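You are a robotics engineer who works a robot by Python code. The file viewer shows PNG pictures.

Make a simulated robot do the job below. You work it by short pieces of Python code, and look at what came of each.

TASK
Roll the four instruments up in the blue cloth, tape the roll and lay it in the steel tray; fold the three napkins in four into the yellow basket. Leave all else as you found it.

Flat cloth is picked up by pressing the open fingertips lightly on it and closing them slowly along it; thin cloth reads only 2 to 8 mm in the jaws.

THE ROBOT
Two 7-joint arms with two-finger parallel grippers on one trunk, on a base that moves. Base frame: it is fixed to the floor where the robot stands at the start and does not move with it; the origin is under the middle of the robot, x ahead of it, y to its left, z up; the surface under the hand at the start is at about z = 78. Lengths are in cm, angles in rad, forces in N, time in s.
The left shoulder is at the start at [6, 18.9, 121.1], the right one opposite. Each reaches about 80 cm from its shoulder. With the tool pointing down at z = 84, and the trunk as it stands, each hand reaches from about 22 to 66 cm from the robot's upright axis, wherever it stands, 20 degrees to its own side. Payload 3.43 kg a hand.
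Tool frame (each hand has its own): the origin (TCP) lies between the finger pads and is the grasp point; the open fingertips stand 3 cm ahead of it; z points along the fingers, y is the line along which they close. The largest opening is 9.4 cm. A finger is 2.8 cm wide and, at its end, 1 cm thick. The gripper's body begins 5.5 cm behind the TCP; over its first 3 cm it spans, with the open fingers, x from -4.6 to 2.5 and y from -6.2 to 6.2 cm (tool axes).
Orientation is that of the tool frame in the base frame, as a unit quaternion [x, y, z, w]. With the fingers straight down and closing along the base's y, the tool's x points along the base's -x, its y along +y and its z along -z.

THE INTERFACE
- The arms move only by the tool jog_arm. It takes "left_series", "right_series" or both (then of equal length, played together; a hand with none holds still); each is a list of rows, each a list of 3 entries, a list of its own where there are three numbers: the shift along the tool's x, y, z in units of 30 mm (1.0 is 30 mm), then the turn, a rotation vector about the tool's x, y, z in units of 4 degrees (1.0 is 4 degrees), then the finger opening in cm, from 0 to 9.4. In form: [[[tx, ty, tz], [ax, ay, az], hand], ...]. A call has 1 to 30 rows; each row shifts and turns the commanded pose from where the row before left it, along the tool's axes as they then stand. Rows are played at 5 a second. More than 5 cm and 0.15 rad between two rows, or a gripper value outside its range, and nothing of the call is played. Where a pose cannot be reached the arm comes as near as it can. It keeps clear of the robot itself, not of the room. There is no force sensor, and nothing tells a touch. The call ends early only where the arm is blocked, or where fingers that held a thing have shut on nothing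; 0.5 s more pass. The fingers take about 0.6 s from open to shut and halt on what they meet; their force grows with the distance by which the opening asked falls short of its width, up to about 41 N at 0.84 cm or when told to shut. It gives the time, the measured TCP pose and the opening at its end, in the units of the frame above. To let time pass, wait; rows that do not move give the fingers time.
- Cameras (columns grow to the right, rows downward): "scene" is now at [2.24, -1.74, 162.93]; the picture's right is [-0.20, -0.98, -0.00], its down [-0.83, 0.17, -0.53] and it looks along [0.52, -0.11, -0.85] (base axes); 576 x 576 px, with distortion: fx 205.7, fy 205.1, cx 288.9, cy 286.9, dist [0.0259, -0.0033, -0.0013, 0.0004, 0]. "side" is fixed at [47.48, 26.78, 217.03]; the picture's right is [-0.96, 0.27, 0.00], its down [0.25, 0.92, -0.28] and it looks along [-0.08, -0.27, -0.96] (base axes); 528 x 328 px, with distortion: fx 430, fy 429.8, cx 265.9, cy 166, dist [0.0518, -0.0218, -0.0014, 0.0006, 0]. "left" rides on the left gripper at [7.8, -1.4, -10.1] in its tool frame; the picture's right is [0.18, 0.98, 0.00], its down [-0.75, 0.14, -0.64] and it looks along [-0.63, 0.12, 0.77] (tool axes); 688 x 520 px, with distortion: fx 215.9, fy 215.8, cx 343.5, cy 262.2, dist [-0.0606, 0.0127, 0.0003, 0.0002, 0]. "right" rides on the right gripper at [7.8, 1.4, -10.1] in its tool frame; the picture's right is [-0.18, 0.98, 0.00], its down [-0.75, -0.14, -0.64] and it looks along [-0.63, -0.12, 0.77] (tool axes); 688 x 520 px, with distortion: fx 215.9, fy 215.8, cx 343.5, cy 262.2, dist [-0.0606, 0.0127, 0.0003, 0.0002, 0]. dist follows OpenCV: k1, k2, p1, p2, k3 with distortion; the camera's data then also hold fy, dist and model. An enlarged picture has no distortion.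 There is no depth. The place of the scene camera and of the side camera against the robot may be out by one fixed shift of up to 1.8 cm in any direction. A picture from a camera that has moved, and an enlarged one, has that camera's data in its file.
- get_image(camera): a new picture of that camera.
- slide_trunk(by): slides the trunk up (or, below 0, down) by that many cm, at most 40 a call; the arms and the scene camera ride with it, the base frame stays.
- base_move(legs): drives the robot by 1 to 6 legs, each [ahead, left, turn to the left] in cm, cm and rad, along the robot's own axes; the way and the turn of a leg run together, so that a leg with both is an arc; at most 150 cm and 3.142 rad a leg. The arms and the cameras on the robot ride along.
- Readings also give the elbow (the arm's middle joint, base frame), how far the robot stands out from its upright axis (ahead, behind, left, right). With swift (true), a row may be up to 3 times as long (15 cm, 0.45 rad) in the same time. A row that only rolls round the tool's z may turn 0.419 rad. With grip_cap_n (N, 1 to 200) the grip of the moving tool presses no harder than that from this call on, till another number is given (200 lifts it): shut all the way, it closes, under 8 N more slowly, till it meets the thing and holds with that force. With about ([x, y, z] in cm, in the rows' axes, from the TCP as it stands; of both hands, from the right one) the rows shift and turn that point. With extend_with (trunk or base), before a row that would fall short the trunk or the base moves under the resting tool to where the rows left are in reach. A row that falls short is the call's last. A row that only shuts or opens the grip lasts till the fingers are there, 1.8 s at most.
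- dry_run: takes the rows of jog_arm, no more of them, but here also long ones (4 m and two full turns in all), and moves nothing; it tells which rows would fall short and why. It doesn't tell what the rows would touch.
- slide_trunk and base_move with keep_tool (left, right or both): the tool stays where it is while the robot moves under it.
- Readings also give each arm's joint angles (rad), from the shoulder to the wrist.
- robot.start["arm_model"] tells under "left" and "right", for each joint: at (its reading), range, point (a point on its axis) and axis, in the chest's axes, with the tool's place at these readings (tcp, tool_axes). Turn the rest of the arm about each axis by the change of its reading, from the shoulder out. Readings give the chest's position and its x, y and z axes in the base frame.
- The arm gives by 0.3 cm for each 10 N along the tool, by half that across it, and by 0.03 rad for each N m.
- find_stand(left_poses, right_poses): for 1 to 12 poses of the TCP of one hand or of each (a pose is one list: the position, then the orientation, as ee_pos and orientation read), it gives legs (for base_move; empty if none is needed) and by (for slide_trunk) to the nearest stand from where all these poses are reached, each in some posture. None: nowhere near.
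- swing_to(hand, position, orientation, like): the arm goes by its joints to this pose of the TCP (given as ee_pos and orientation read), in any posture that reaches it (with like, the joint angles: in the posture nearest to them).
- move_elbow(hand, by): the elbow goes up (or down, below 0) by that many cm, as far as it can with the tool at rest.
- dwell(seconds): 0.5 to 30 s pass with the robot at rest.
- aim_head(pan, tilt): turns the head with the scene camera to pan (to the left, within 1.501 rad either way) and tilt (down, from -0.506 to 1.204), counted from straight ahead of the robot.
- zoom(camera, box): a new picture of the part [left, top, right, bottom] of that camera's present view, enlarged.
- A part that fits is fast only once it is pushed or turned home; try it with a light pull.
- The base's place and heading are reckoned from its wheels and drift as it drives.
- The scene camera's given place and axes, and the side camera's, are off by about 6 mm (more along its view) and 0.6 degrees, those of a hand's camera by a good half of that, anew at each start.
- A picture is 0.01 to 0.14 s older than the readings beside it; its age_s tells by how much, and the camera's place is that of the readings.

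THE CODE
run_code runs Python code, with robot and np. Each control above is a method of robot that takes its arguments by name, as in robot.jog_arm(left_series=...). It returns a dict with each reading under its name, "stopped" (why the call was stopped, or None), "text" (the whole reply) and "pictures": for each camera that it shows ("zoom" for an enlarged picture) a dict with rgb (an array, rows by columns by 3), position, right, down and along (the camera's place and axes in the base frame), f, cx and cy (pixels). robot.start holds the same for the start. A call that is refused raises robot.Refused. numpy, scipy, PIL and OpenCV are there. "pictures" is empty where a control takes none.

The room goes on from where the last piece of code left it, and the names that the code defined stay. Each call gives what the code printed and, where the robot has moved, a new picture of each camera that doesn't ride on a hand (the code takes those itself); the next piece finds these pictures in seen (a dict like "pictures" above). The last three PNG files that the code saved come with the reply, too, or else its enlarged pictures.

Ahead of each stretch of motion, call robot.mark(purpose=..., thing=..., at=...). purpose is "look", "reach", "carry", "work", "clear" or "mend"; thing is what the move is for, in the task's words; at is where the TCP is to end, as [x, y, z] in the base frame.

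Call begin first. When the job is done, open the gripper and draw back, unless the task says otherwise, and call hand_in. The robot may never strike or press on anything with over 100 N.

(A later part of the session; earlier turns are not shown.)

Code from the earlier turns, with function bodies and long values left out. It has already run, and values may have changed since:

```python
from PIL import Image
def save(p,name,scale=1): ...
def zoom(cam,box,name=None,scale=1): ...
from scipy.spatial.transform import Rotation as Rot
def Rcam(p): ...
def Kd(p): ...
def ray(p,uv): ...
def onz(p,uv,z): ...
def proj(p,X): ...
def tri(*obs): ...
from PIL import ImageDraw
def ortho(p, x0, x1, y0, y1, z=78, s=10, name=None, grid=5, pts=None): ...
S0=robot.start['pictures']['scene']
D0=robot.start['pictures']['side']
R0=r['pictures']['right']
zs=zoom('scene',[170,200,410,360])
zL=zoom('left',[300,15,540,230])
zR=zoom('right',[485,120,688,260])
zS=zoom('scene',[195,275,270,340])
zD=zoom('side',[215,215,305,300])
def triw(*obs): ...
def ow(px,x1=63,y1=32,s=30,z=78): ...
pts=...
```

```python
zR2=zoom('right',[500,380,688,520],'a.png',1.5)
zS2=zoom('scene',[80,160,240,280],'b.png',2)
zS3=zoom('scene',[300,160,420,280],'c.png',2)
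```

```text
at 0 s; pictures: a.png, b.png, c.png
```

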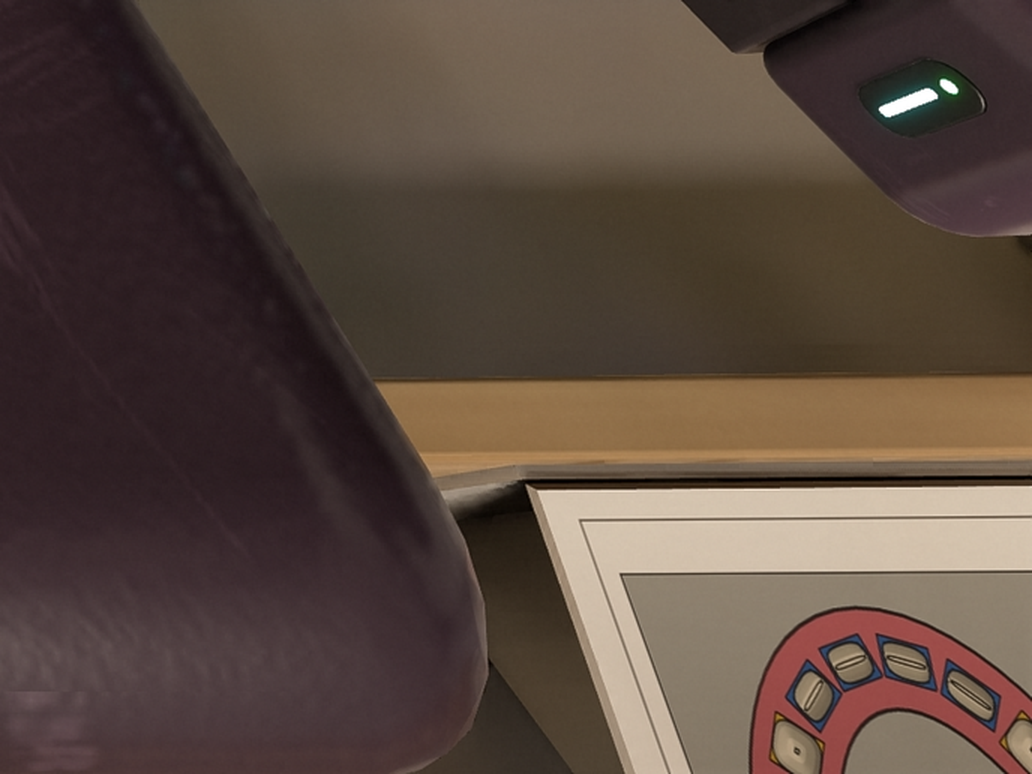

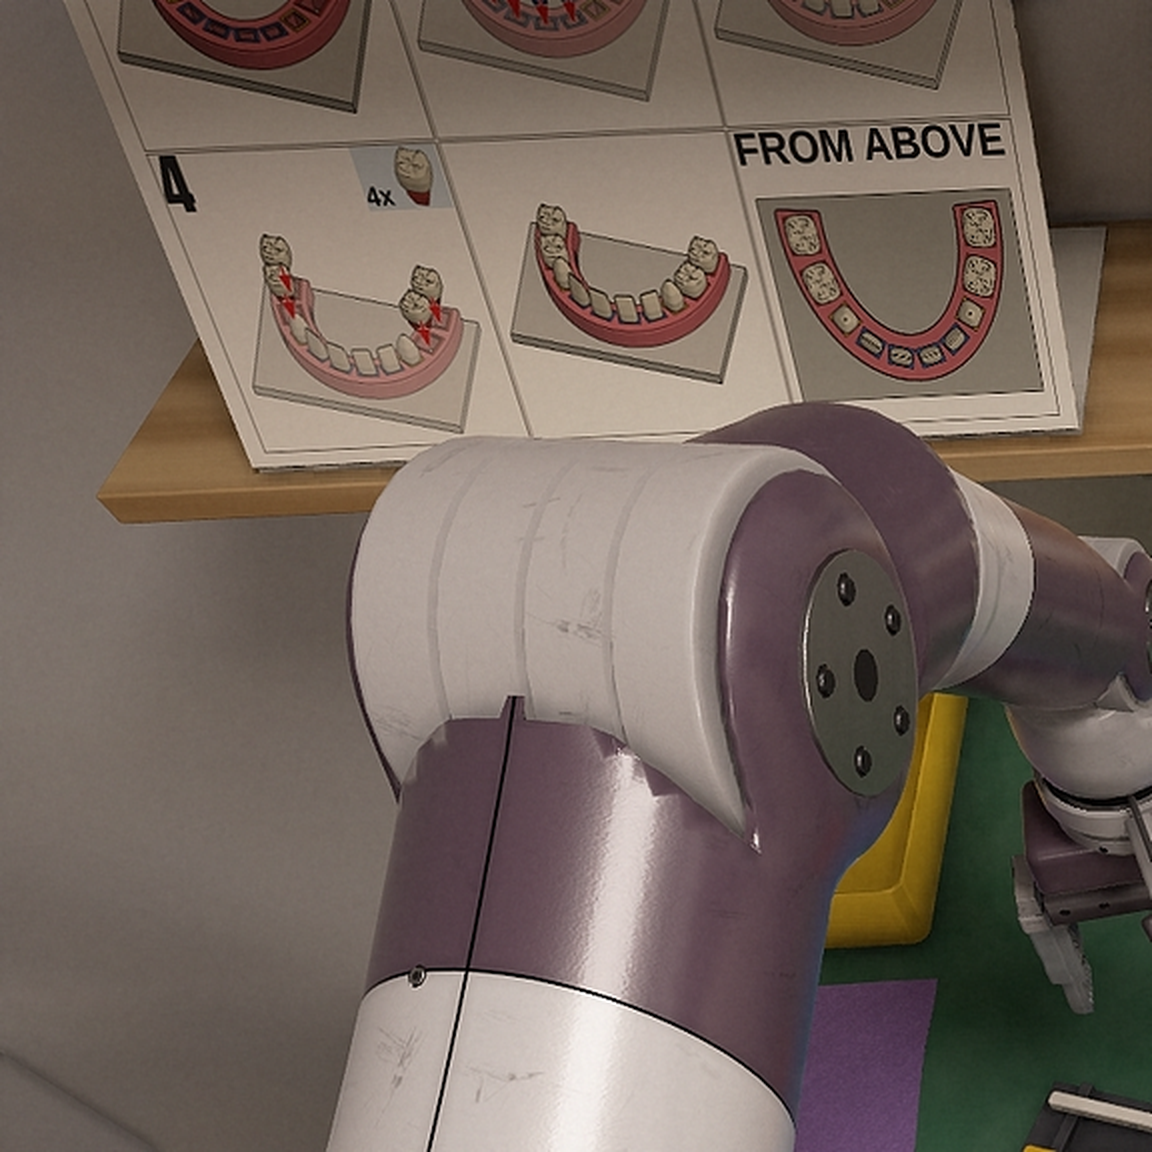

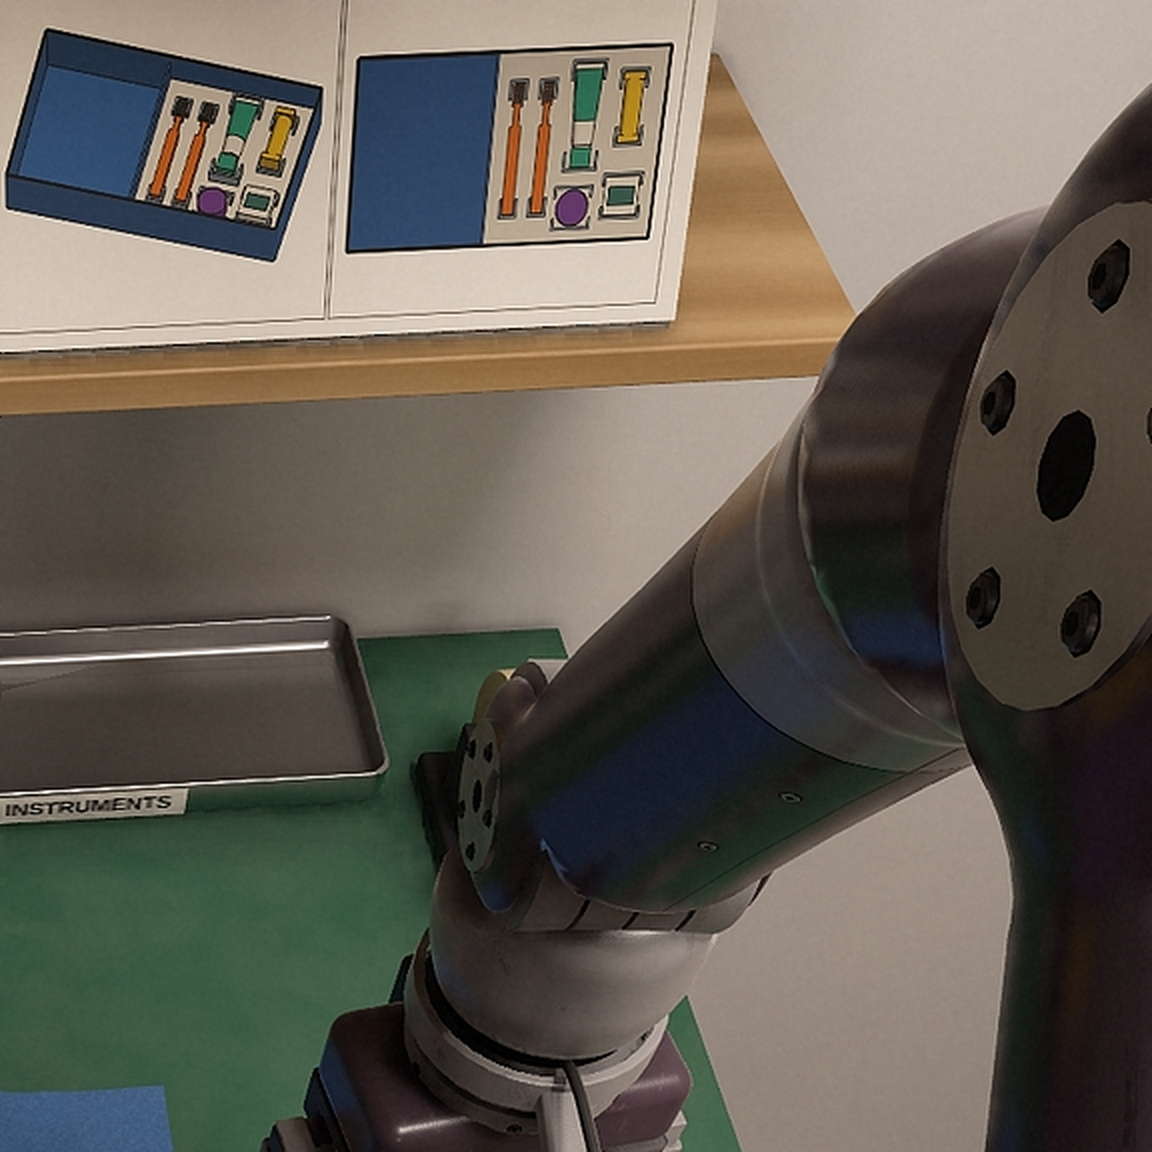

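```python
print('poster corner',tri((zR2,(526/1.5,485/1.5)),(zS2,(539,215))))
ZT=78.5
# table edges
e1=onz(zs,(60,445),ZT);e2=onz(zs,(505,414),ZT);print(e1,e2,np.degrees(np.arctan2(e1[0]-e2[0],e1[1]-e2[1])))
e3=onz(D0,(271,43),ZT);e4=onz(D0,(315,327),ZT);print(e3,e4,np.degrees(np.arctan2(e4[0]-e3[0],e4[1]-e3[1])))
e5=onz(R0,(258/1.5,182/1.5),ZT);e6=onz(R0,(1030/1.5,146/1.5),ZT);print(e5,e6,np.degrees(np.arctan2(e6[0]-e5[0],e6[1]-e5[1])))
print('back right',onz(zS3,(279,314),ZT))
for z in (106,108,110):
    print(z,onz(zS2,(48,249),z),onz(zS3,(415,170),z),onz(zS3,(358,27),z))
```

```text
poster corner (array([ 76.08,   6.23, 112.5 ]), array([0.04, 0.04]))
[33.81669179 30.82333255 78.5       ] [ 23.56781166 -45.51021676  78.5       ] 7.64705276444953
[ 22.41802702 -57.16363917  78.5       ] [35.83880899 40.06923803 78.5       ] 7.858720350134299
[ 23.78039681 -50.32149928  78.5       ] [34.37511495 23.9239227  78.5       ] 8.121200272328847
back right [ 86.96134192 -60.6712951   78.5       ]
106 [ 90.84154856  62.84831362 106.        ] [ 74.98463013 -61.04521583 106.        ] [ 98.98173071 -66.0650988  106.        ]
108 [ 87.72889974  60.57927046 108.        ] [ 72.42904853 -58.96177245 108.        ] [ 95.58311028 -63.8053026  108.        ]
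110 [ 84.61625093  58.3102273  110.        ] [ 69.87346694 -56.87832907 110.        ] [ 92.18448984 -61.5455064  110.        ]
at 0 s; pictures: none, as the robot has not moved
```

```python
from scipy.optimize import least_squares
PSI=np.radians(-7.9)
RT=Rot.from_euler('z',PSI).as_matrix()     # table frame -> base frame
def T2B(p): return np.array(p,float)@RT.T
def B2T(p): return np.array(p,float)@RT
RD=np.diag([-1.,1,-1])
def Rz(d): return Rot.from_euler('z',d,degrees=True).as_matrix()
def Ry(d): return Rot.from_euler('y',d,degrees=True).as_matrix()
def Rx(d): return Rot.from_euler('x',d,degrees=True).as_matrix()
def ORI(yaw=0,fwd=0,side=0):
    # table frame: yaw about z first, then fingers lean ahead (+u) by fwd, to the left (+v) by side
    return Rx(side)@Ry(-fwd)@Rz(yaw)@RD
AM=robot.start['arm_model']
def fk(h,q,pts=False):
    m=AM[h];R=np.eye(3);t=np.zeros(3);P=[]
    for i in range(7):
        a=np.array(m['axis'][i]);a=a/np.linalg.norm(a);p=np.array(m['point'][i])
        P.append(R@p+t)
        Ri=Rot.from_rotvec(a*(q[i]-m['at'][i])).as_matrix()
        t=t+R@(p-Ri@p);R=R@Ri
    p=R@np.array(m['tcp'])+t;Rt=R@np.array(m['tool_axes']).T
    return (p,Rt,np.array(P)) if pts else (p,Rt)
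def ik(h,p,R,q0=None):
    m=AM[h];rg=np.array(m['range']);q0=np.array(m['at'] if q0 is None else q0)
    q0=np.clip(q0,rg[:,0]+.041,rg[:,1]-.041)
    def f(q):
        a,B=fk(h,q);return np.r_[a-p,20*Rot.from_matrix(B@R.T).as_rotvec(),0.05*(q-q0)]
    s=least_squares(f,q0,bounds=(rg[:,0]+.04,rg[:,1]-.04),max_nfev=60)
    return s.x,np.linalg.norm(s.fun[:6])
def chestT(p,R,stand):
    # stand: (u,v,heading in table frame deg,chest z)
    C=Rz(stand[2]);return C.T@(np.array(p)-[stand[0],stand[1],stand[3]]),C.T@R
print('blue corners (table frame)',B2T([[35,5.2,78.5],[30.7,-22.7,78.5],[58.5,-27,78.5],[62.4,.5,78.5]]).round(1))
def tilt_range(h,c,mode,stand,lean=0):
    out=[]
    for sg in (-1,1):
        q=None;last=None
        for a in range(0,66,5):
            if mode=='u': R=Ry(-sg*a)@Rx(lean)@ORI(82 if h=='right' else 90)
            else: R=Rx(sg*a)@Ry(-lean)@ORI(0)
            p=np.array(c)-R[:,2]*2.6
            if q is None:
                q=np.array(AM[h]['at']);
                if mode=='u': q[6]+= 1.5 if h=='left' else -1.5
            q,e=ik(h,*chestT(p,R,stand),q)
            if e>.3:break
            last=a
        out.append(last)
    return out
for adv in (0,10,18):
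  for cz in (121,135):
    st_=(adv,0,7.9 if adv==0 else 0,cz)
    print(adv,cz,'u:',[(h,u,tilt_range(h,[u,-4,80.2],'u',st_)) for h in ('left','right') for u in (40,53)])
    print(adv,cz,'v:',[(h,v,tilt_range(h,[47,v,80.2],'v',st_)) for h in ('left','right') for v in (3,-12)])
```

```text
blue corners (table frame) [[ 34.   10.   78.5]
 [ 33.5 -18.3  78.5]
 [ 61.7 -18.7  78.5]
 [ 61.7   9.1  78.5]]
0 121 u: [('left', 40, [20, 20]), ('left', 53, [0, 35]), ('right', 40, [30, 45]), ('right', 53, [10, 60])]
0 121 v: [('left', 3, [50, 25]), ('left', -12, [55, 5]), ('right', 3, [25, 50]), ('right', -12, [40, 50])]
0 135 u: [('left', 40, [15, 20]), ('left', 53, [None, None]), ('right', 40, [25, 65]), ('right', 53, [5, 65])]
0 135 v: [('left', 3, [45, 15]), ('left', -12, [None, None]), ('right', 3, [20, 50]), ('right', -12, [35, 45])]
10 121 u: [('left', 40, [35, 10]), ('left', 53, [20, 20]), ('right', 40, [40, 65]), ('right', 53, [20, 50])]
10 121 v: [('left', 3, [50, 40]), ('left', -12, [55, 20]), ('right', 3, [30, 50]), ('right', -12, [45, 55])]
10 135 u: [('left', 40, [30, 65]), ('left', 53, [15, 20]), ('right', 40, [30, 65]), ('right', 53, [20, 55])]
10 135 v: [('left', 3, [50, 35]), ('left', -12, [55, 15]), ('right', 3, [30, 50]), ('right', -12, [45, 65])]
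18 121 u: [('left', 40, [5, 65]), ('left', 53, [30, 15]), ('right', 40, [65, 65]), ('right', 53, [30, 45])]
18 121 v: [('left', 3, [65, 65]), ('left', -12, [55, 25]), ('right', 3, [35, 50]), ('right', -12, [65, 65])]
18 135 u: [('left', 40, [5, 65]), ('left', 53, [25, 15]), ('right', 40, [60, 65]), ('right', 53, [30, 65])]
18 135 v: [('left', 3, [65, 55]), ('left', -12, [55, 20]), ('right', 3, [35, 65]), ('right', -12, [65, 65])]
at 0 s; pictures: none, as the robot has not moved
```

```python
from scipy.interpolate import PchipInterpolator, CubicHermiteSpline
LAST=robot.start
def meas(h,res=None):
    res=res or LAST
    return B2T(res[h+'_ee_pos']),RT.T@Rot.from_quat(res[h+'_orientation']).as_matrix(),res[h+'_grip_width']
CMD={h:list(meas(h)) for h in('left','right')}
for h in CMD: CMD[h][2]=9.4
def ang(A,B): return np.linalg.norm(Rot.from_matrix(A.T@B).as_rotvec())
def W(p=None,R=None,g=None,t=None,stop=False): return dict(p=p,R=R,g=g,t=t,stop=stop)
def fill(h,wps):
    P=[np.array(CMD[h][0],float)];Rs=[CMD[h][1]];G=[CMD[h][2]]
    for w in wps:
        P.append(P[-1] if w['p'] is None else np.array(w['p'],float));Rs.append(Rs[-1] if w['R'] is None else w['R']);G.append(G[-1] if w['g'] is None else w['g'])
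    return np.array(P),Rs,np.array(G)
def durs(h,wps,v,wv):
    P,Rs,G=fill(h,wps);T=[]
    for i,w in enumerate(wps):
        rv=Rot.from_matrix(Rs[i].T@Rs[i+1]).as_rotvec()
        T.append(w['t'] if w['t'] else max(np.linalg.norm(P[i+1]-P[i])/v,np.linalg.norm(rv)/wv,abs(G[i+1]-G[i])/12,0.4))
    return np.array(T)
def sample(h,wps,T):
    P,Rs,G=fill(h,wps);n=np.maximum(1,np.ceil(T/.2-1e-6)).astype(int);k=np.r_[0,np.cumsum(n)].astype(float)
    A=np.r_[0,np.cumsum([ang(Rs[i],Rs[i+1]) for i in range(len(wps))])]
    Y=np.c_[P,A]
    d=PchipInterpolator(k,Y).derivative()(k);d[0]=0;d[-1]=0
    for i,w in enumerate(wps):
        if w['stop']: d[i+1]=0
    sp=CubicHermiteSpline(k,Y,d);out=[]
    for j in range(1,int(k[-1])+1):
        i=min(np.searchsorted(k,j,side='left')-1,len(wps)-1);y=sp(j)
        f=(y[3]-A[i])/(A[i+1]-A[i]) if A[i+1]-A[i]>1e-9 else 1
        # blend with a steady turn, so that the turn's limit is not wasted
        f=.6*(j-k[i])/(k[i+1]-k[i])+.4*f
        R=Rs[i]@Rot.from_rotvec(f*Rot.from_matrix(Rs[i].T@Rs[i+1]).as_rotvec()).as_matrix()
        out.append((y[:3],R,float(np.interp(j,k,G))))
    return out,k
def rows_of(h,S,start=None):
    p,R,_=start or CMD[h];rows=[]
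    for q,Q,g in S:
        rows.append([(R.T@(q-p)/3).round(5).tolist(),(Rot.from_matrix(R.T@Q).as_rotvec()/np.radians(4)).round(5).tolist(),round(float(np.clip(g,0,9.4)),3)]);p,R=q,Q
    return rows
def plan(left=None,right=None,v=14,wv=.58,swift=False):
    ws={h:w for h,w in(('left',left),('right',right)) if w}
    T={h:durs(h,w,v,wv) for h,w in ws.items()}
    sync=len(ws)==2 and len(left)==len(right)
    if sync: T['left']=np.maximum(T['left'],T['right']);T['right']=T['left'].copy()
    lim=3 if swift else 1
    for it in range(60):
        S={};bad=False
        for h in ws:
            S[h],k=sample(h,ws[h],T[h])
            for j,r in enumerate(rows_of(h,S[h])):
                if np.linalg.norm(r[0])*3>4.9*lim or np.linalg.norm(r[1])*np.radians(4)>.148*lim:
                    i=np.searchsorted(k,j+1,side='left')-1
                    for hh in (ws if sync else [h]): T[hh][i]=(np.ceil(T[hh][i]/.2-1e-6)+1)*.2
                    bad=True;break
            if bad:break
        if not bad:break
    n=max(len(s) for s in S.values())
    for h in S: S[h]+= [S[h][-1]]*(n-len(S[h]))
    return S
def status(res=None):
    res=res or LAST
    for h in('left','right'):
        p,R,g=meas(h,res)
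        print(h[0],'p',p.round(2),'err',(p-CMD[h][0]).round(2),'aerr %.3f'%ang(R,CMD[h][1]),'g',g,'q',np.round(res[h+'_joint angles'],2),'elb',B2T(res[h+'_elbow']).round(0))
    print('t',res['t'],'stopped',res['stopped'],'base',res['robot x, y, heading'],'chest',res['chest position'])
def play(S,quiet=False,**kw):
    global LAST
    n=len(next(iter(S.values())));nc=int(np.ceil(n/30));cuts=np.linspace(0,n,nc+1).round().astype(int)
    for a,b in zip(cuts[:-1],cuts[1:]):
        res=robot.jog_arm(**{h+'_series':rows_of(h,S[h][a:b]) for h in S},**kw);LAST=res
        for h in S: CMD[h]=list(S[h][b-1])
        if res['stopped']:
            print('STOPPED',res['text'])
            for h in S: CMD[h][0],CMD[h][1],_=meas(h)
            raise RuntimeError('stopped')
    if not quiet: status()
    return res
def go(left=None,right=None,v=14,wv=.58,quiet=False,**kw):
    return play(plan(left,right,v,wv,kw.get('swift',False)),quiet,**kw)
def dry(left=None,right=None,v=14,wv=.58):
    S=plan(left,right,v,wv);n=len(next(iter(S.values())))
    idx=sorted(set(np.linspace(0,n-1,min(n,30)).round().astype(int)))
    r=robot.dry_run(**{h+'_series':rows_of(h,[S[h][i] for i in idx]) for h in S});print(n,'rows;',r['text'][:700]);return r
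def mark(purpose,thing,at): robot.mark(purpose=purpose,thing=thing,at=[round(float(x),1) for x in T2B(at)])
def toT(p):
    q=dict(p)
    for k in('position','right','down','along'): q[k]=B2T(p[k])
    return q
def cam(c): return toT(robot.get_image(camera=c)['pictures'][c])
def zm(c,box,name=None,scale=1): return toT(zoom(c,box,name,scale))
def zat(c,X,size,name=None,scale=1):
    # enlarged picture about the table-frame point X, size cm wide
    p=cam(c);uv=proj(p,X);H,Wd=p['rgb'].shape[:2]
    dd=(np.array(X)-p['position'])@p['along'];r=size/2*p['f']/dd
    box=[max(0,uv[0]-r),max(0,uv[1]-r),min(Wd,uv[0]+r),min(H,uv[1]+r)]
    return zm(c,[int(round(b)) for b in box],name,scale)
d=np.array([-.446,-.895,0]);pair=B2T(np.array([53.94,17.46,0])+6.2*d);print(pair)
Rp=ORI(63.5+7.9)
wp=[W([pair[0],pair[1],88.5],Rp,6.4)]
dry(left=wp)
mark('reach','white and yellow instruments',[pair[0],pair[1],82.85])
res=go(left=wp)
print(res['text']);print(res['pictures'].keys())
L1=cam('left');save(L1,'a.png',1.5)
```

```text
[49.05202169 18.83165537  0.        ]
10 rows; every row is in reach
l p [49.02 18.83 88.46] err [-0.03 -0.01 -0.04] aerr 0.004 g 6.4 q [-0.15  0.94  0.38  1.3   0.    0.51  1.26] elb [ 32.  19. 131.]
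r p [ 35.84 -20.84 105.93] err [ 0.   -0.02  0.02] aerr 0.000 g 9.41 q [ 0.25 -0.06  0.65  2.03 -0.    0.52 -0.25] elb [ 19. -19. 148.]
t 2.5 stopped None base [-0.04, 0.07, -0.003] chest [0.19, -0.04, 121.08]
t: 2.5
left_ee_pos: [51.14, 11.91, 88.46]
left_orientation: [-0.525, 0.851, -0.001, 0.001]
left_grip_width: 6.4
left_joint angles: [-0.154, 0.944, 0.382, 1.3, 0.0, 0.513, 1.26]
left_elbow: [34.79, 14.39, 130.92]
right_ee_pos: [32.64, -25.57, 105.93]
right_orientation: [-0.002, 1.0, -0.001, 0.001]
right_grip_width: 9.41
right_joint angles: [0.246, -0.061, 0.651, 2.032, -0.002, 0.518, -0.248]
right_elbow: [16.4, -21.5, 148.19]
left joints allow a turn about the tool's z of: [4.189, -1.745]
trunk travel left (down, up): [-78.3, 20.7]
robot x, y, heading: [-0.04, 0.07, -0.003]
stands out: [57.0, 23.0, 26.0, 32.0]
chest position: [0.19, -0.04, 121.08]
chest axes: [[1.0, 0.0, -0.0016], [0.0, 1.0, 0.0004], [0.0016, -0.0004, 1.0]]
head pan, tilt: [-0.204, 1.012]
dict_keys([])
at 2 s; pictures: scene, side, a.png
```

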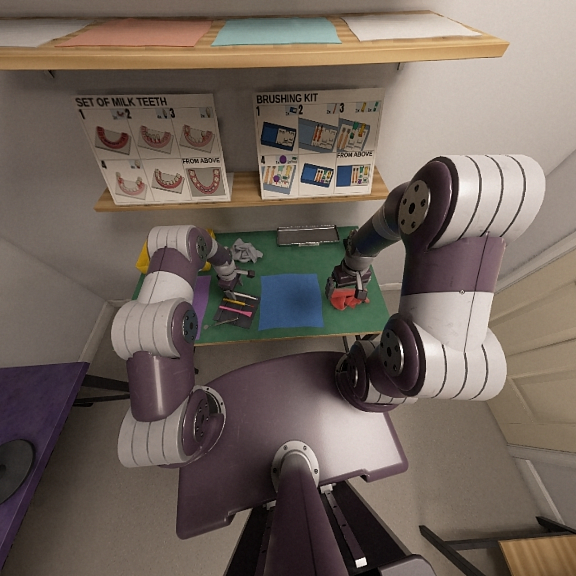

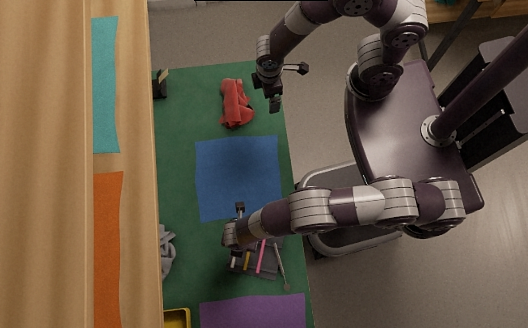

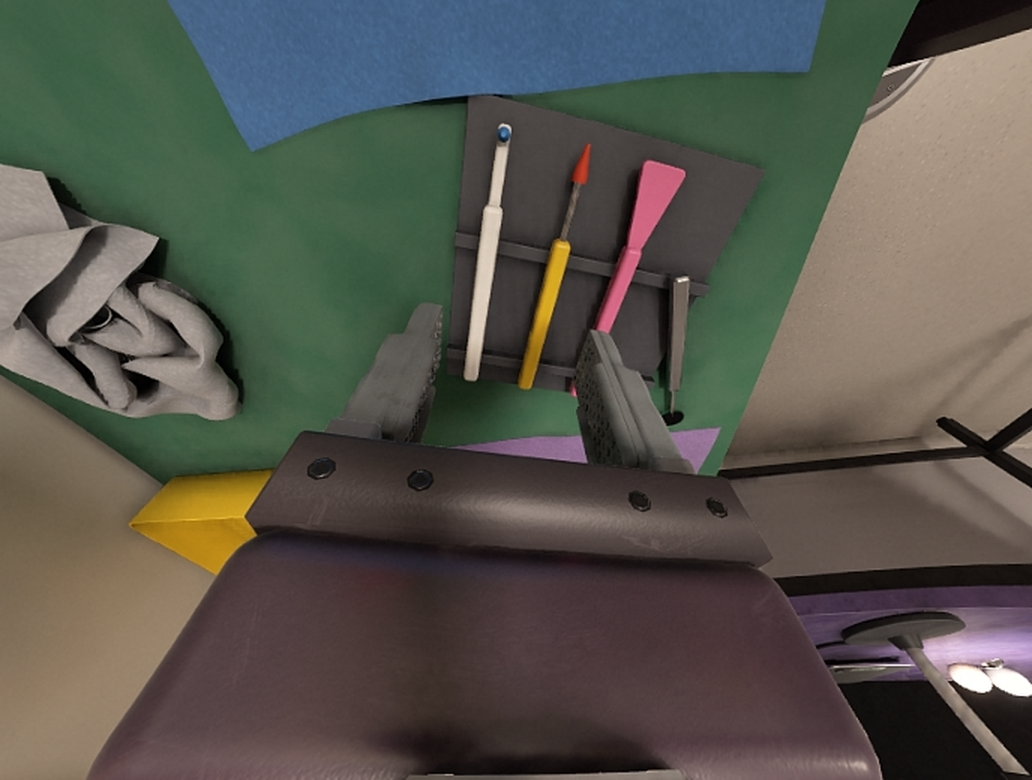

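```python
zL1=zm('left',[250,50,500,300])
im=Image.fromarray(zL1['rgb']).resize((1376,1040),Image.LANCZOS);D=ImageDraw.Draw(im)
p,R,g=meas('left')
def dot(D,uv,s=2,c='red',r=4):
    for u in np.reshape(uv,(-1,2)): 
        u=(u+.5)*s-.5; D.ellipse([u[0]-r,u[1]-r,u[0]+r,u[1]+r],outline=c)
tips=[p+R@[a,b*(g/2+e),3] for a in(-1.4,1.4) for b in(-1,1) for e in (0,1)]
dot(D,proj(zL1,tips))
tri_pts={'red tip':[45.53,5.2,80.51],'white end':[55.68,16.56,80.78],'yellow end':[52.19,18.36,80.75],'mirror end':[41.38,12.98,80.93],'pink neck':[43.93,10.66,80.82],'mat near':[36.37,8.88,78.79]}
dot(D,proj(zL1,B2T(list(tri_pts.values()))),c='cyan')
im.save('a.png')
```

```text
at 2 s; pictures: a.png
```

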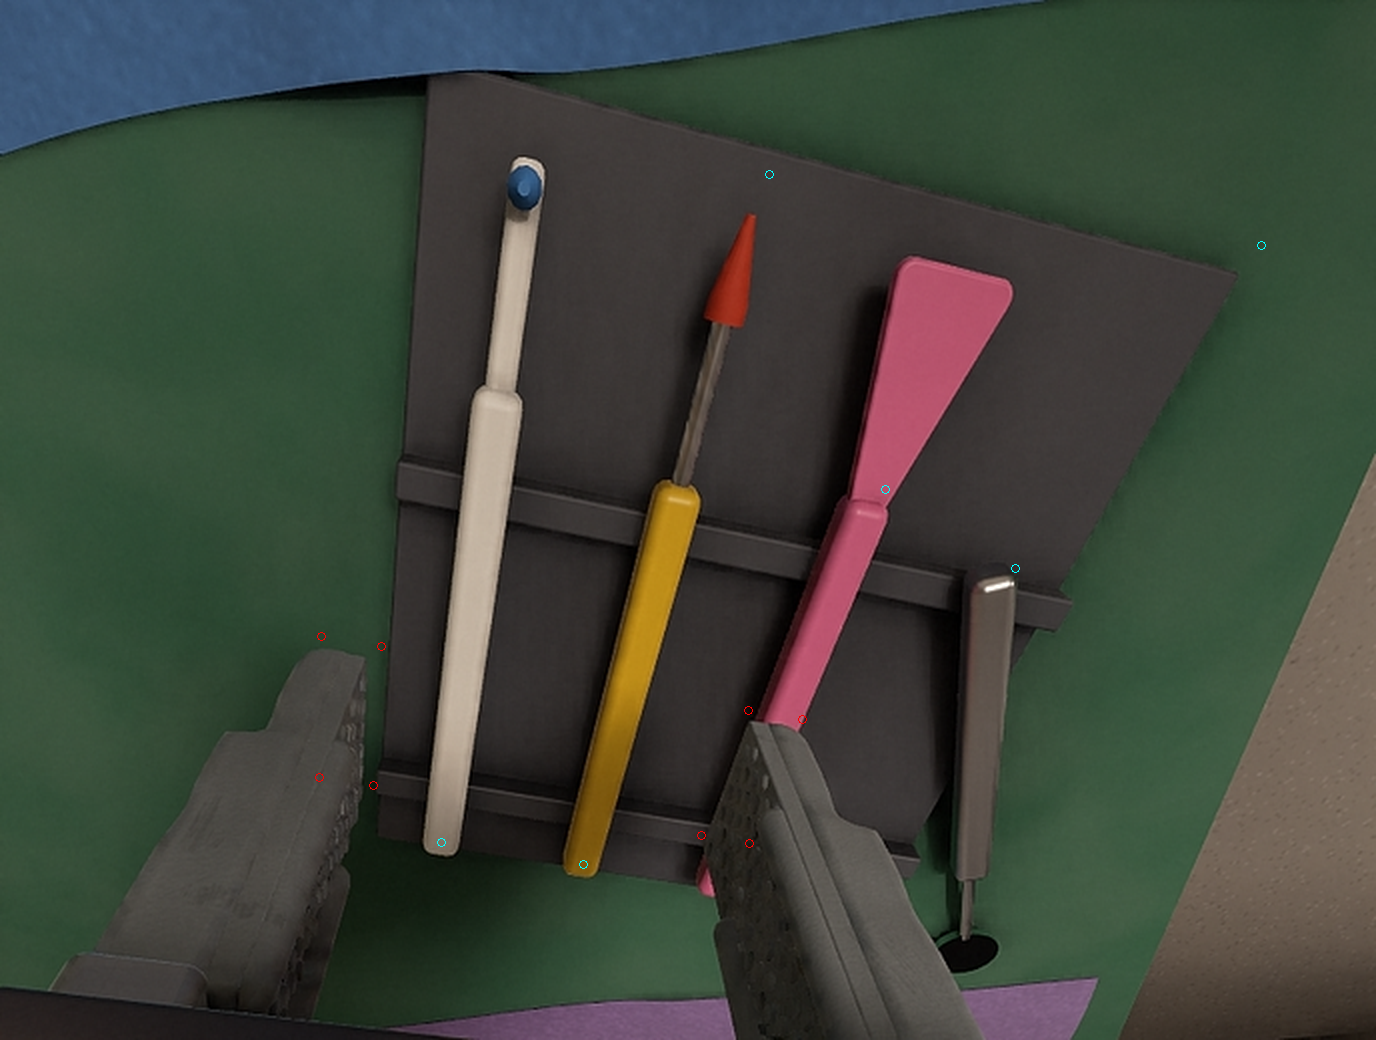

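```python
def h2(px,s=2): return (np.array(px,float)+.5)/s-.5
zLt=toT(zL)
near={'red tip':(752,213),'white end':(442,850),'yellow end':(582,872),'mirror end':(997,584),'pink neck':(866,506),'mat near':(1238,272),'mirror c':(969,952),'mirror neck':(970,876)}
for k,px in near.items():
    a=proj(zL,ow(pts[k][0]));b=proj(zR,ow(pts[k][1]))
    print(k,*tri((zLt,a),(zL1,h2(px))),' with R',*tri((toT(zR),b),(zL1,h2(px))),' old',B2T(triw(*[(p,ow(q)) for p,q in zip([zL,zR,zS,zD],pts[k])])[0]).round(2))
print(zL1['position'],zLt['position'])
for z in (80.5,80,79.5):
    a=onz(zL1,h2((442,850)),z);b=onz(zL1,h2((582,872)),z);c=onz(zL1,h2((866,506)),z);print(z,a,b,c,np.linalg.norm(a-c))
print(np.linalg.norm(np.array(tri_pts['white end'])-tri_pts['pink neck']))
```

```text
red tip [44.46 11.83 79.35] [0.09 0.09]  with R [44.77 11.76 80.18] [0.2 0.2]  old [44.38 11.41 80.51]
white end [52.72 24.05 81.02] [0.12 0.12]  with R [53.01 24.   80.94] [0.22 0.22]  old [52.88 24.06 80.78]
yellow end [49.13 25.43 80.86] [0.13 0.13]  with R [49.33 25.18 81.04] [0.19 0.19]  old [49.17 25.36 80.75]
mirror end [39.18 18.98 80.29] [0.13 0.13]  with R [39.6  18.73 80.86] [0.14 0.14]  old [39.2  18.54 80.93]
pink neck [42.1  17.06 79.93] [0.09 0.09]  with R [42.44 16.81 80.67] [0.12 0.12]  old [42.05 16.6  80.82]
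mat near [34.76 14.16 78.27] [0.09 0.09]  with R [35.19 14.06 78.71] [0.16 0.16]  old [34.8  13.79 78.79]
mirror c [37.12 31.99 79.1 ] [0.14 0.14]  with R [37.38 31.73 79.28] [0.14 0.14]  old [37.03 32.05 78.82]
mirror neck [37.8  28.26 79.43] [0.21 0.21]  with R [38.19 27.94 79.87] [0.1 0.1]  old [37.74 27.95 79.7 ]
[47.88589603 10.97582168 98.65      ] [ 41.90160589  10.44830724 110.51      ]
80.5 [52.98307845 24.50653487 80.5       ] [49.26609158 25.82144474 80.5       ] [42.30066173 16.96123879 80.5       ] 13.07843721279231
80 [53.1234967  24.87928179 80.        ] [49.30411349 26.23041507 80.        ] [42.14679853 17.12612631 80.        ] 13.438724739315509
79.5 [53.26391495 25.25202871 79.5       ] [49.34213541 26.6393854  79.5       ] [41.99293533 17.29101384 79.5       ] 13.799012265838709
13.14815956702686
at 2 s; pictures: none, as the robot has not moved
```

```python
go(left=[W([49.0,18.9,82.5],t=1.0,stop=True),W(g=2.6,t=1.0),W(g=1.2,t=.6),W(t=.4)])
zL2=zm('left',[200,0,560,330],'a.png',2)
```

```text
l p [48.86 18.96 82.5 ] err [-0.14  0.06  0.  ] aerr 0.003 g 1.88 q [-0.15  1.11  0.39  1.18 -0.    0.46  1.26] elb [ 34.  19. 126.]
r p [ 35.85 -20.84 105.92] err [ 0.01 -0.02  0.01] aerr 0.000 g 9.41 q [ 0.25 -0.06  0.65  2.03 -0.    0.52 -0.25] elb [ 19. -19. 148.]
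t 11.8 stopped None base [-0.04, 0.07, -0.003] chest [0.2, -0.04, 121.07]
at 12 s; pictures: scene, side, a.png
```

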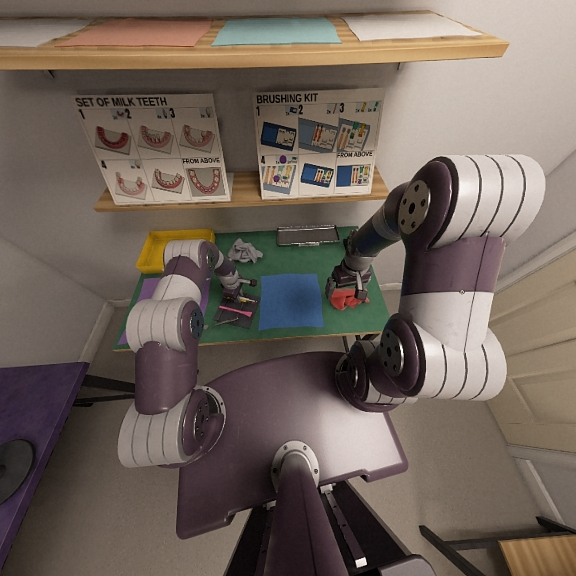

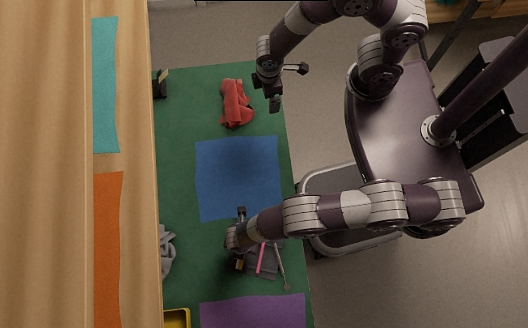

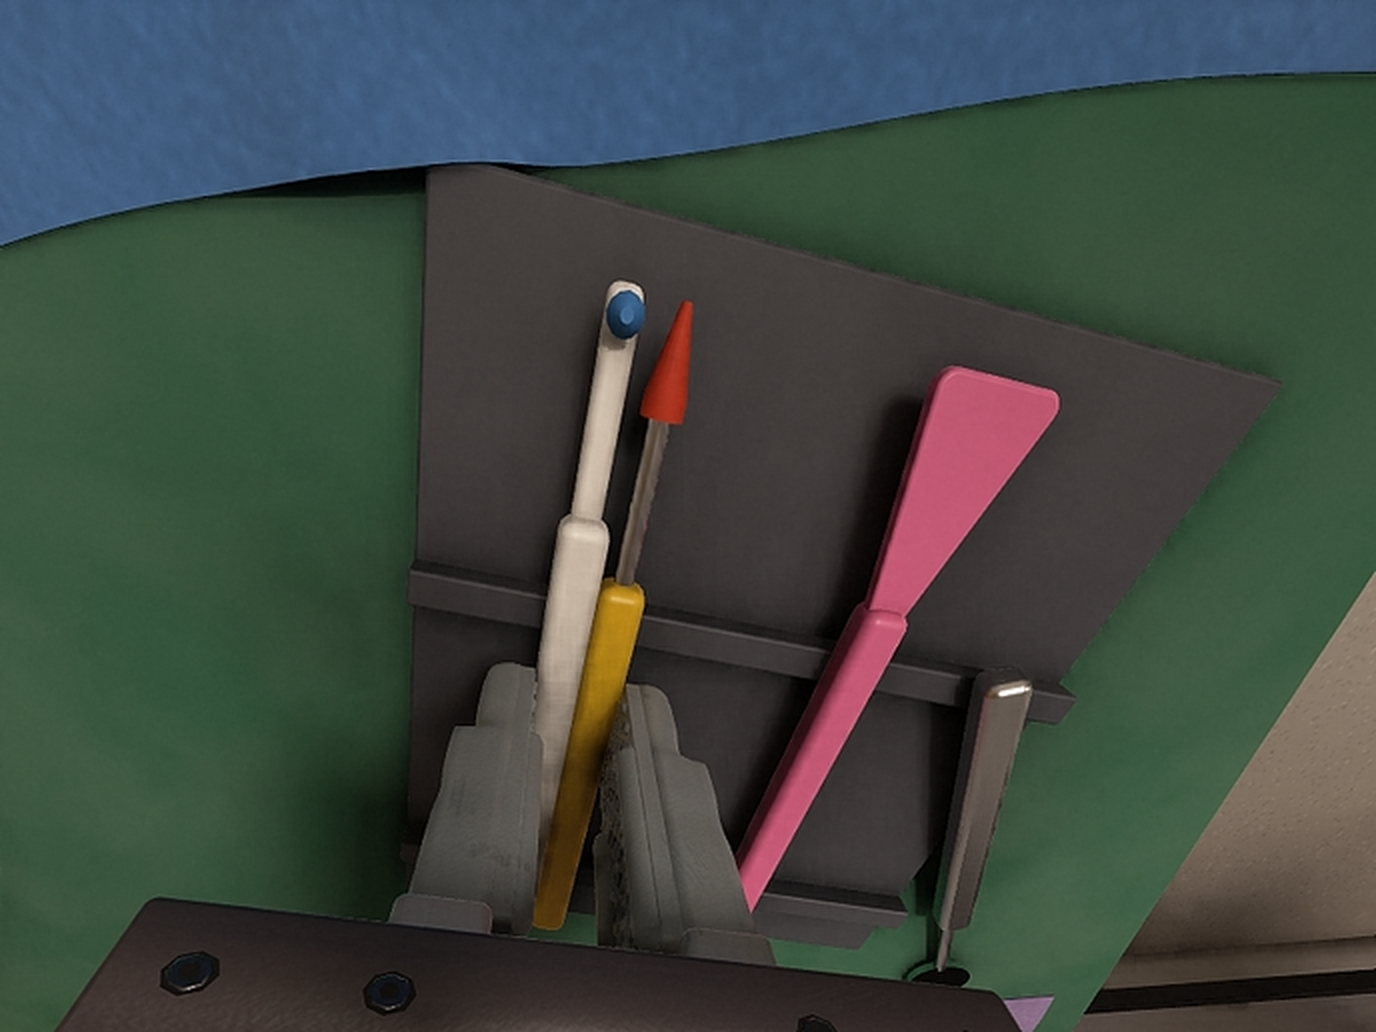

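```python
R90=ORI(90)
mark('carry','white and yellow instruments',[53.3,-3.05,81.6])
go(left=[W([49.3,18.0,86],t=.6),W([53.0,-1.5,86],R90),W([53.3,-3.05,82.3],t=.8),W([53.3,-3.05,81.6],t=.6)])
zL3=zm('left',[200,0,560,330],'a.png',2)
```

```text
l p [53.15 -3.01 81.71] err [-0.15  0.04  0.11] aerr 0.005 g 1.88 q [-0.56  1.55  0.08  0.64 -0.    0.87  2.  ] elb [ 32.   6. 117.]
r p [ 35.87 -20.92 105.9 ] err [ 0.02 -0.1  -0.01] aerr 0.002 g 9.41 q [ 0.25 -0.06  0.65  2.03 -0.    0.52 -0.25] elb [ 19. -19. 148.]
t 16.5 stopped None base [-0.04, 0.07, -0.003] chest [0.2, -0.15, 121.09]
at 17 s; pictures: scene, side, a.png
```

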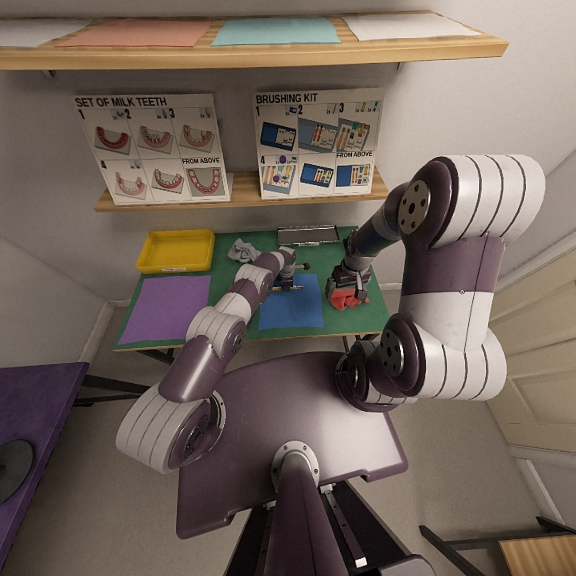

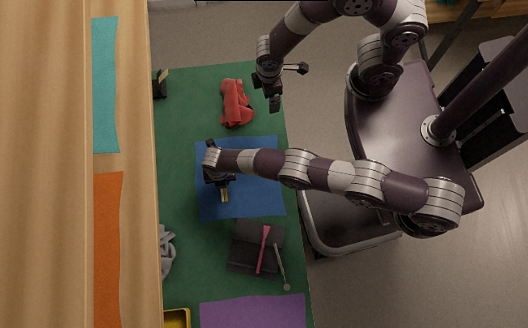

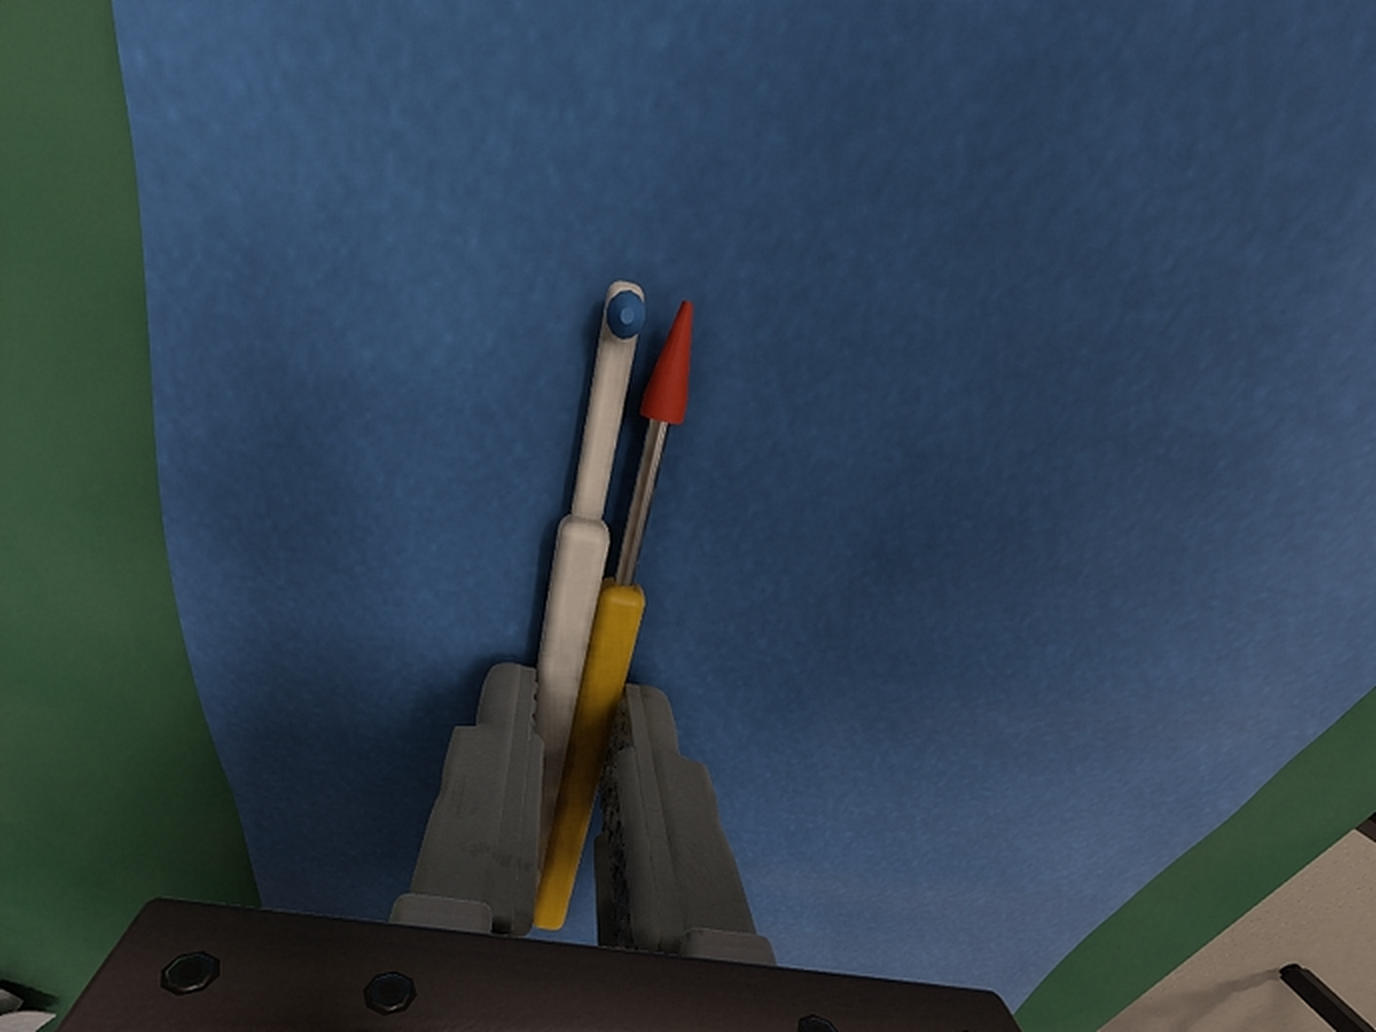

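```python
mark('clear','white and yellow instruments',[53.3,-3.05,86])
go(left=[W(g=2.8,t=.4),W(t=.2)],quiet=True);zL4=zm('left',[200,0,560,330],'b.png',1)
Rm=ORI(98.6,0,-7)
mark('reach','mirror instrument',[38.4,24.3,82.1])
go(left=[W([53.0,-2.5,85.5],t=.6),W([40,21.5,87],Rm,3.2),W([38.4,24.7,85.5],t=.6)])
zL5=zm('left',[200,0,560,330],'a.png',2)
zS5=zat('scene',[53,-4,79],32,'c.png',1.5)
```

```text
l p [38.23 24.74 85.53] err [-0.17  0.04  0.03] aerr 0.003 g 3.17 q [0.08 0.71 0.74 1.48 0.48 0.27 1.04] elb [ 29.  25. 132.]
r p [ 35.84 -20.79 105.93] err [-0.    0.03  0.02] aerr 0.000 g 9.41 q [ 0.25 -0.06  0.65  2.03 -0.    0.52 -0.25] elb [ 19. -19. 148.]
t 21.6 stopped None base [-0.04, 0.07, -0.003] chest [0.18, -0.01, 121.07]
at 22 s; pictures: scene, side, b.png, a.png, c.png
```

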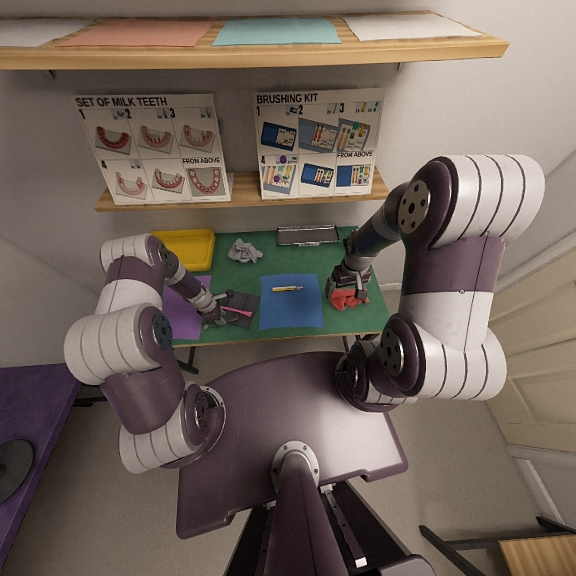

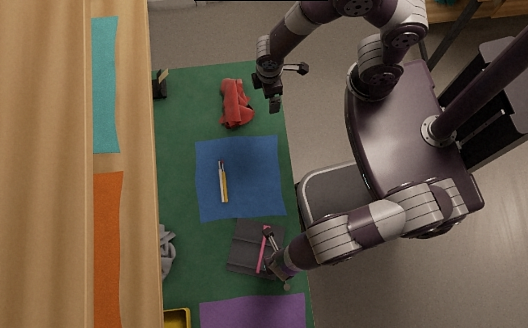

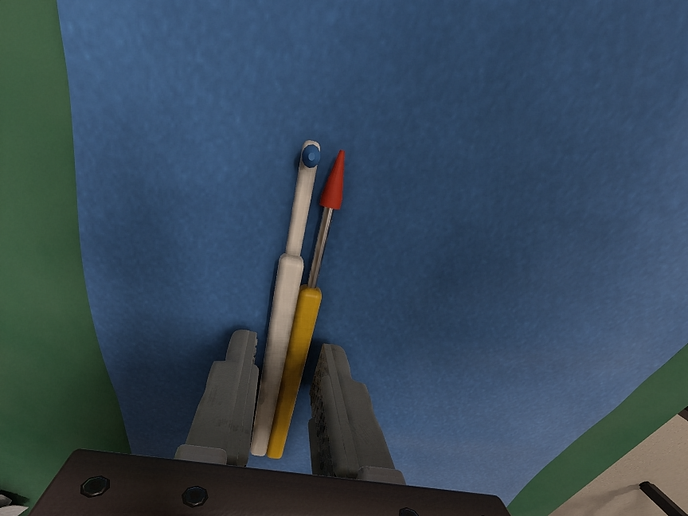

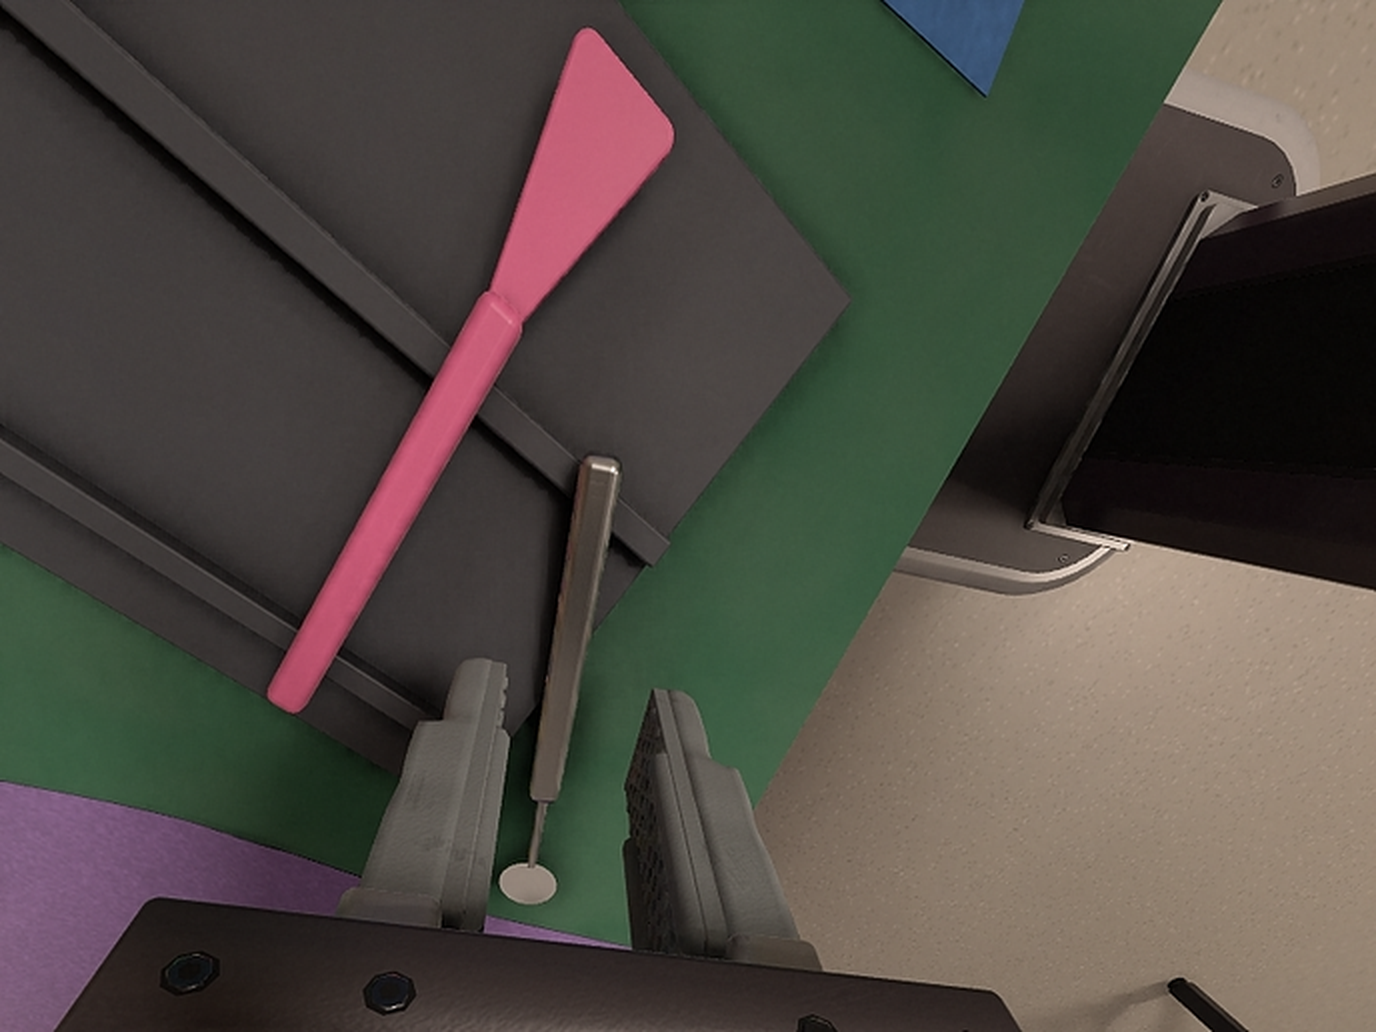

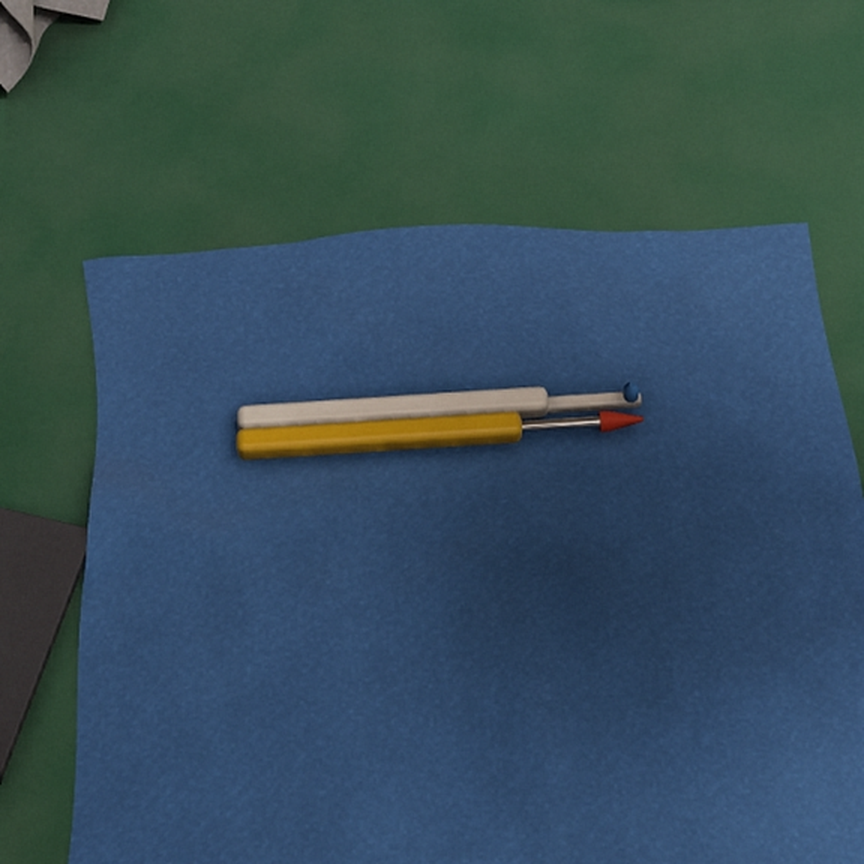

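```python
def sync(*hs):
    for h in hs or ('left','right'): CMD[h][0],CMD[h][1],_=meas(h)
sync('left')
m={'mirror end':[(997,584),(1010,686),(601,463)],'pink neck':[(866,506),(886,618),(503,305)],'mat near':[(1238,272),(1281,381),(851,299)],'mirror neck':[(970,876),(959,926),(545,797)]}
for k,v in m.items():
    print(k,*tri((zL1,h2(v[0])),(zL2,h2(v[1])),(zL5,h2(v[2]))),*tri((zLt,proj(zL,ow(pts[k][0]))),(zL5,h2(v[2]))))
print('blue corner',*tri((zL5,h2((987,96))),(L1,h2((808,72),1.5))))
print(onz(zL5,h2((601,463)),80.4),onz(zL5,h2((545,797)),79.5),onz(zL5,h2((285,705)),80.4),onz(zL5,h2((503,305)),80.4))
```

```text
mirror end [39.24 19.04 80.23] [0.09 0.12 0.08] [39.15 19.1  79.42] [0.09 0.09]
pink neck [42.14 17.09 80.02] [0.03 0.06 0.02] [42.13 17.05 79.61] [0.06 0.06]
mat near [34.81 14.21 78.32] [0.03 0.06 0.05] [34.65 14.12 77.76] [0.02 0.02]
mirror neck [37.72 28.43 79.29] [0.18 0.15 0.03] [37.44 29.16 77.73] [0.1 0.1]
blue corner [33.82 10.42 77.91] [0. 0.]
[39.3295333  19.07262405 80.4       ] [37.75680396 28.26904033 79.5       ] [45.43110004 27.1125854  80.4       ] [42.12494439 17.13880805 80.4       ]
at 22 s; pictures: none, as the robot has not moved
```

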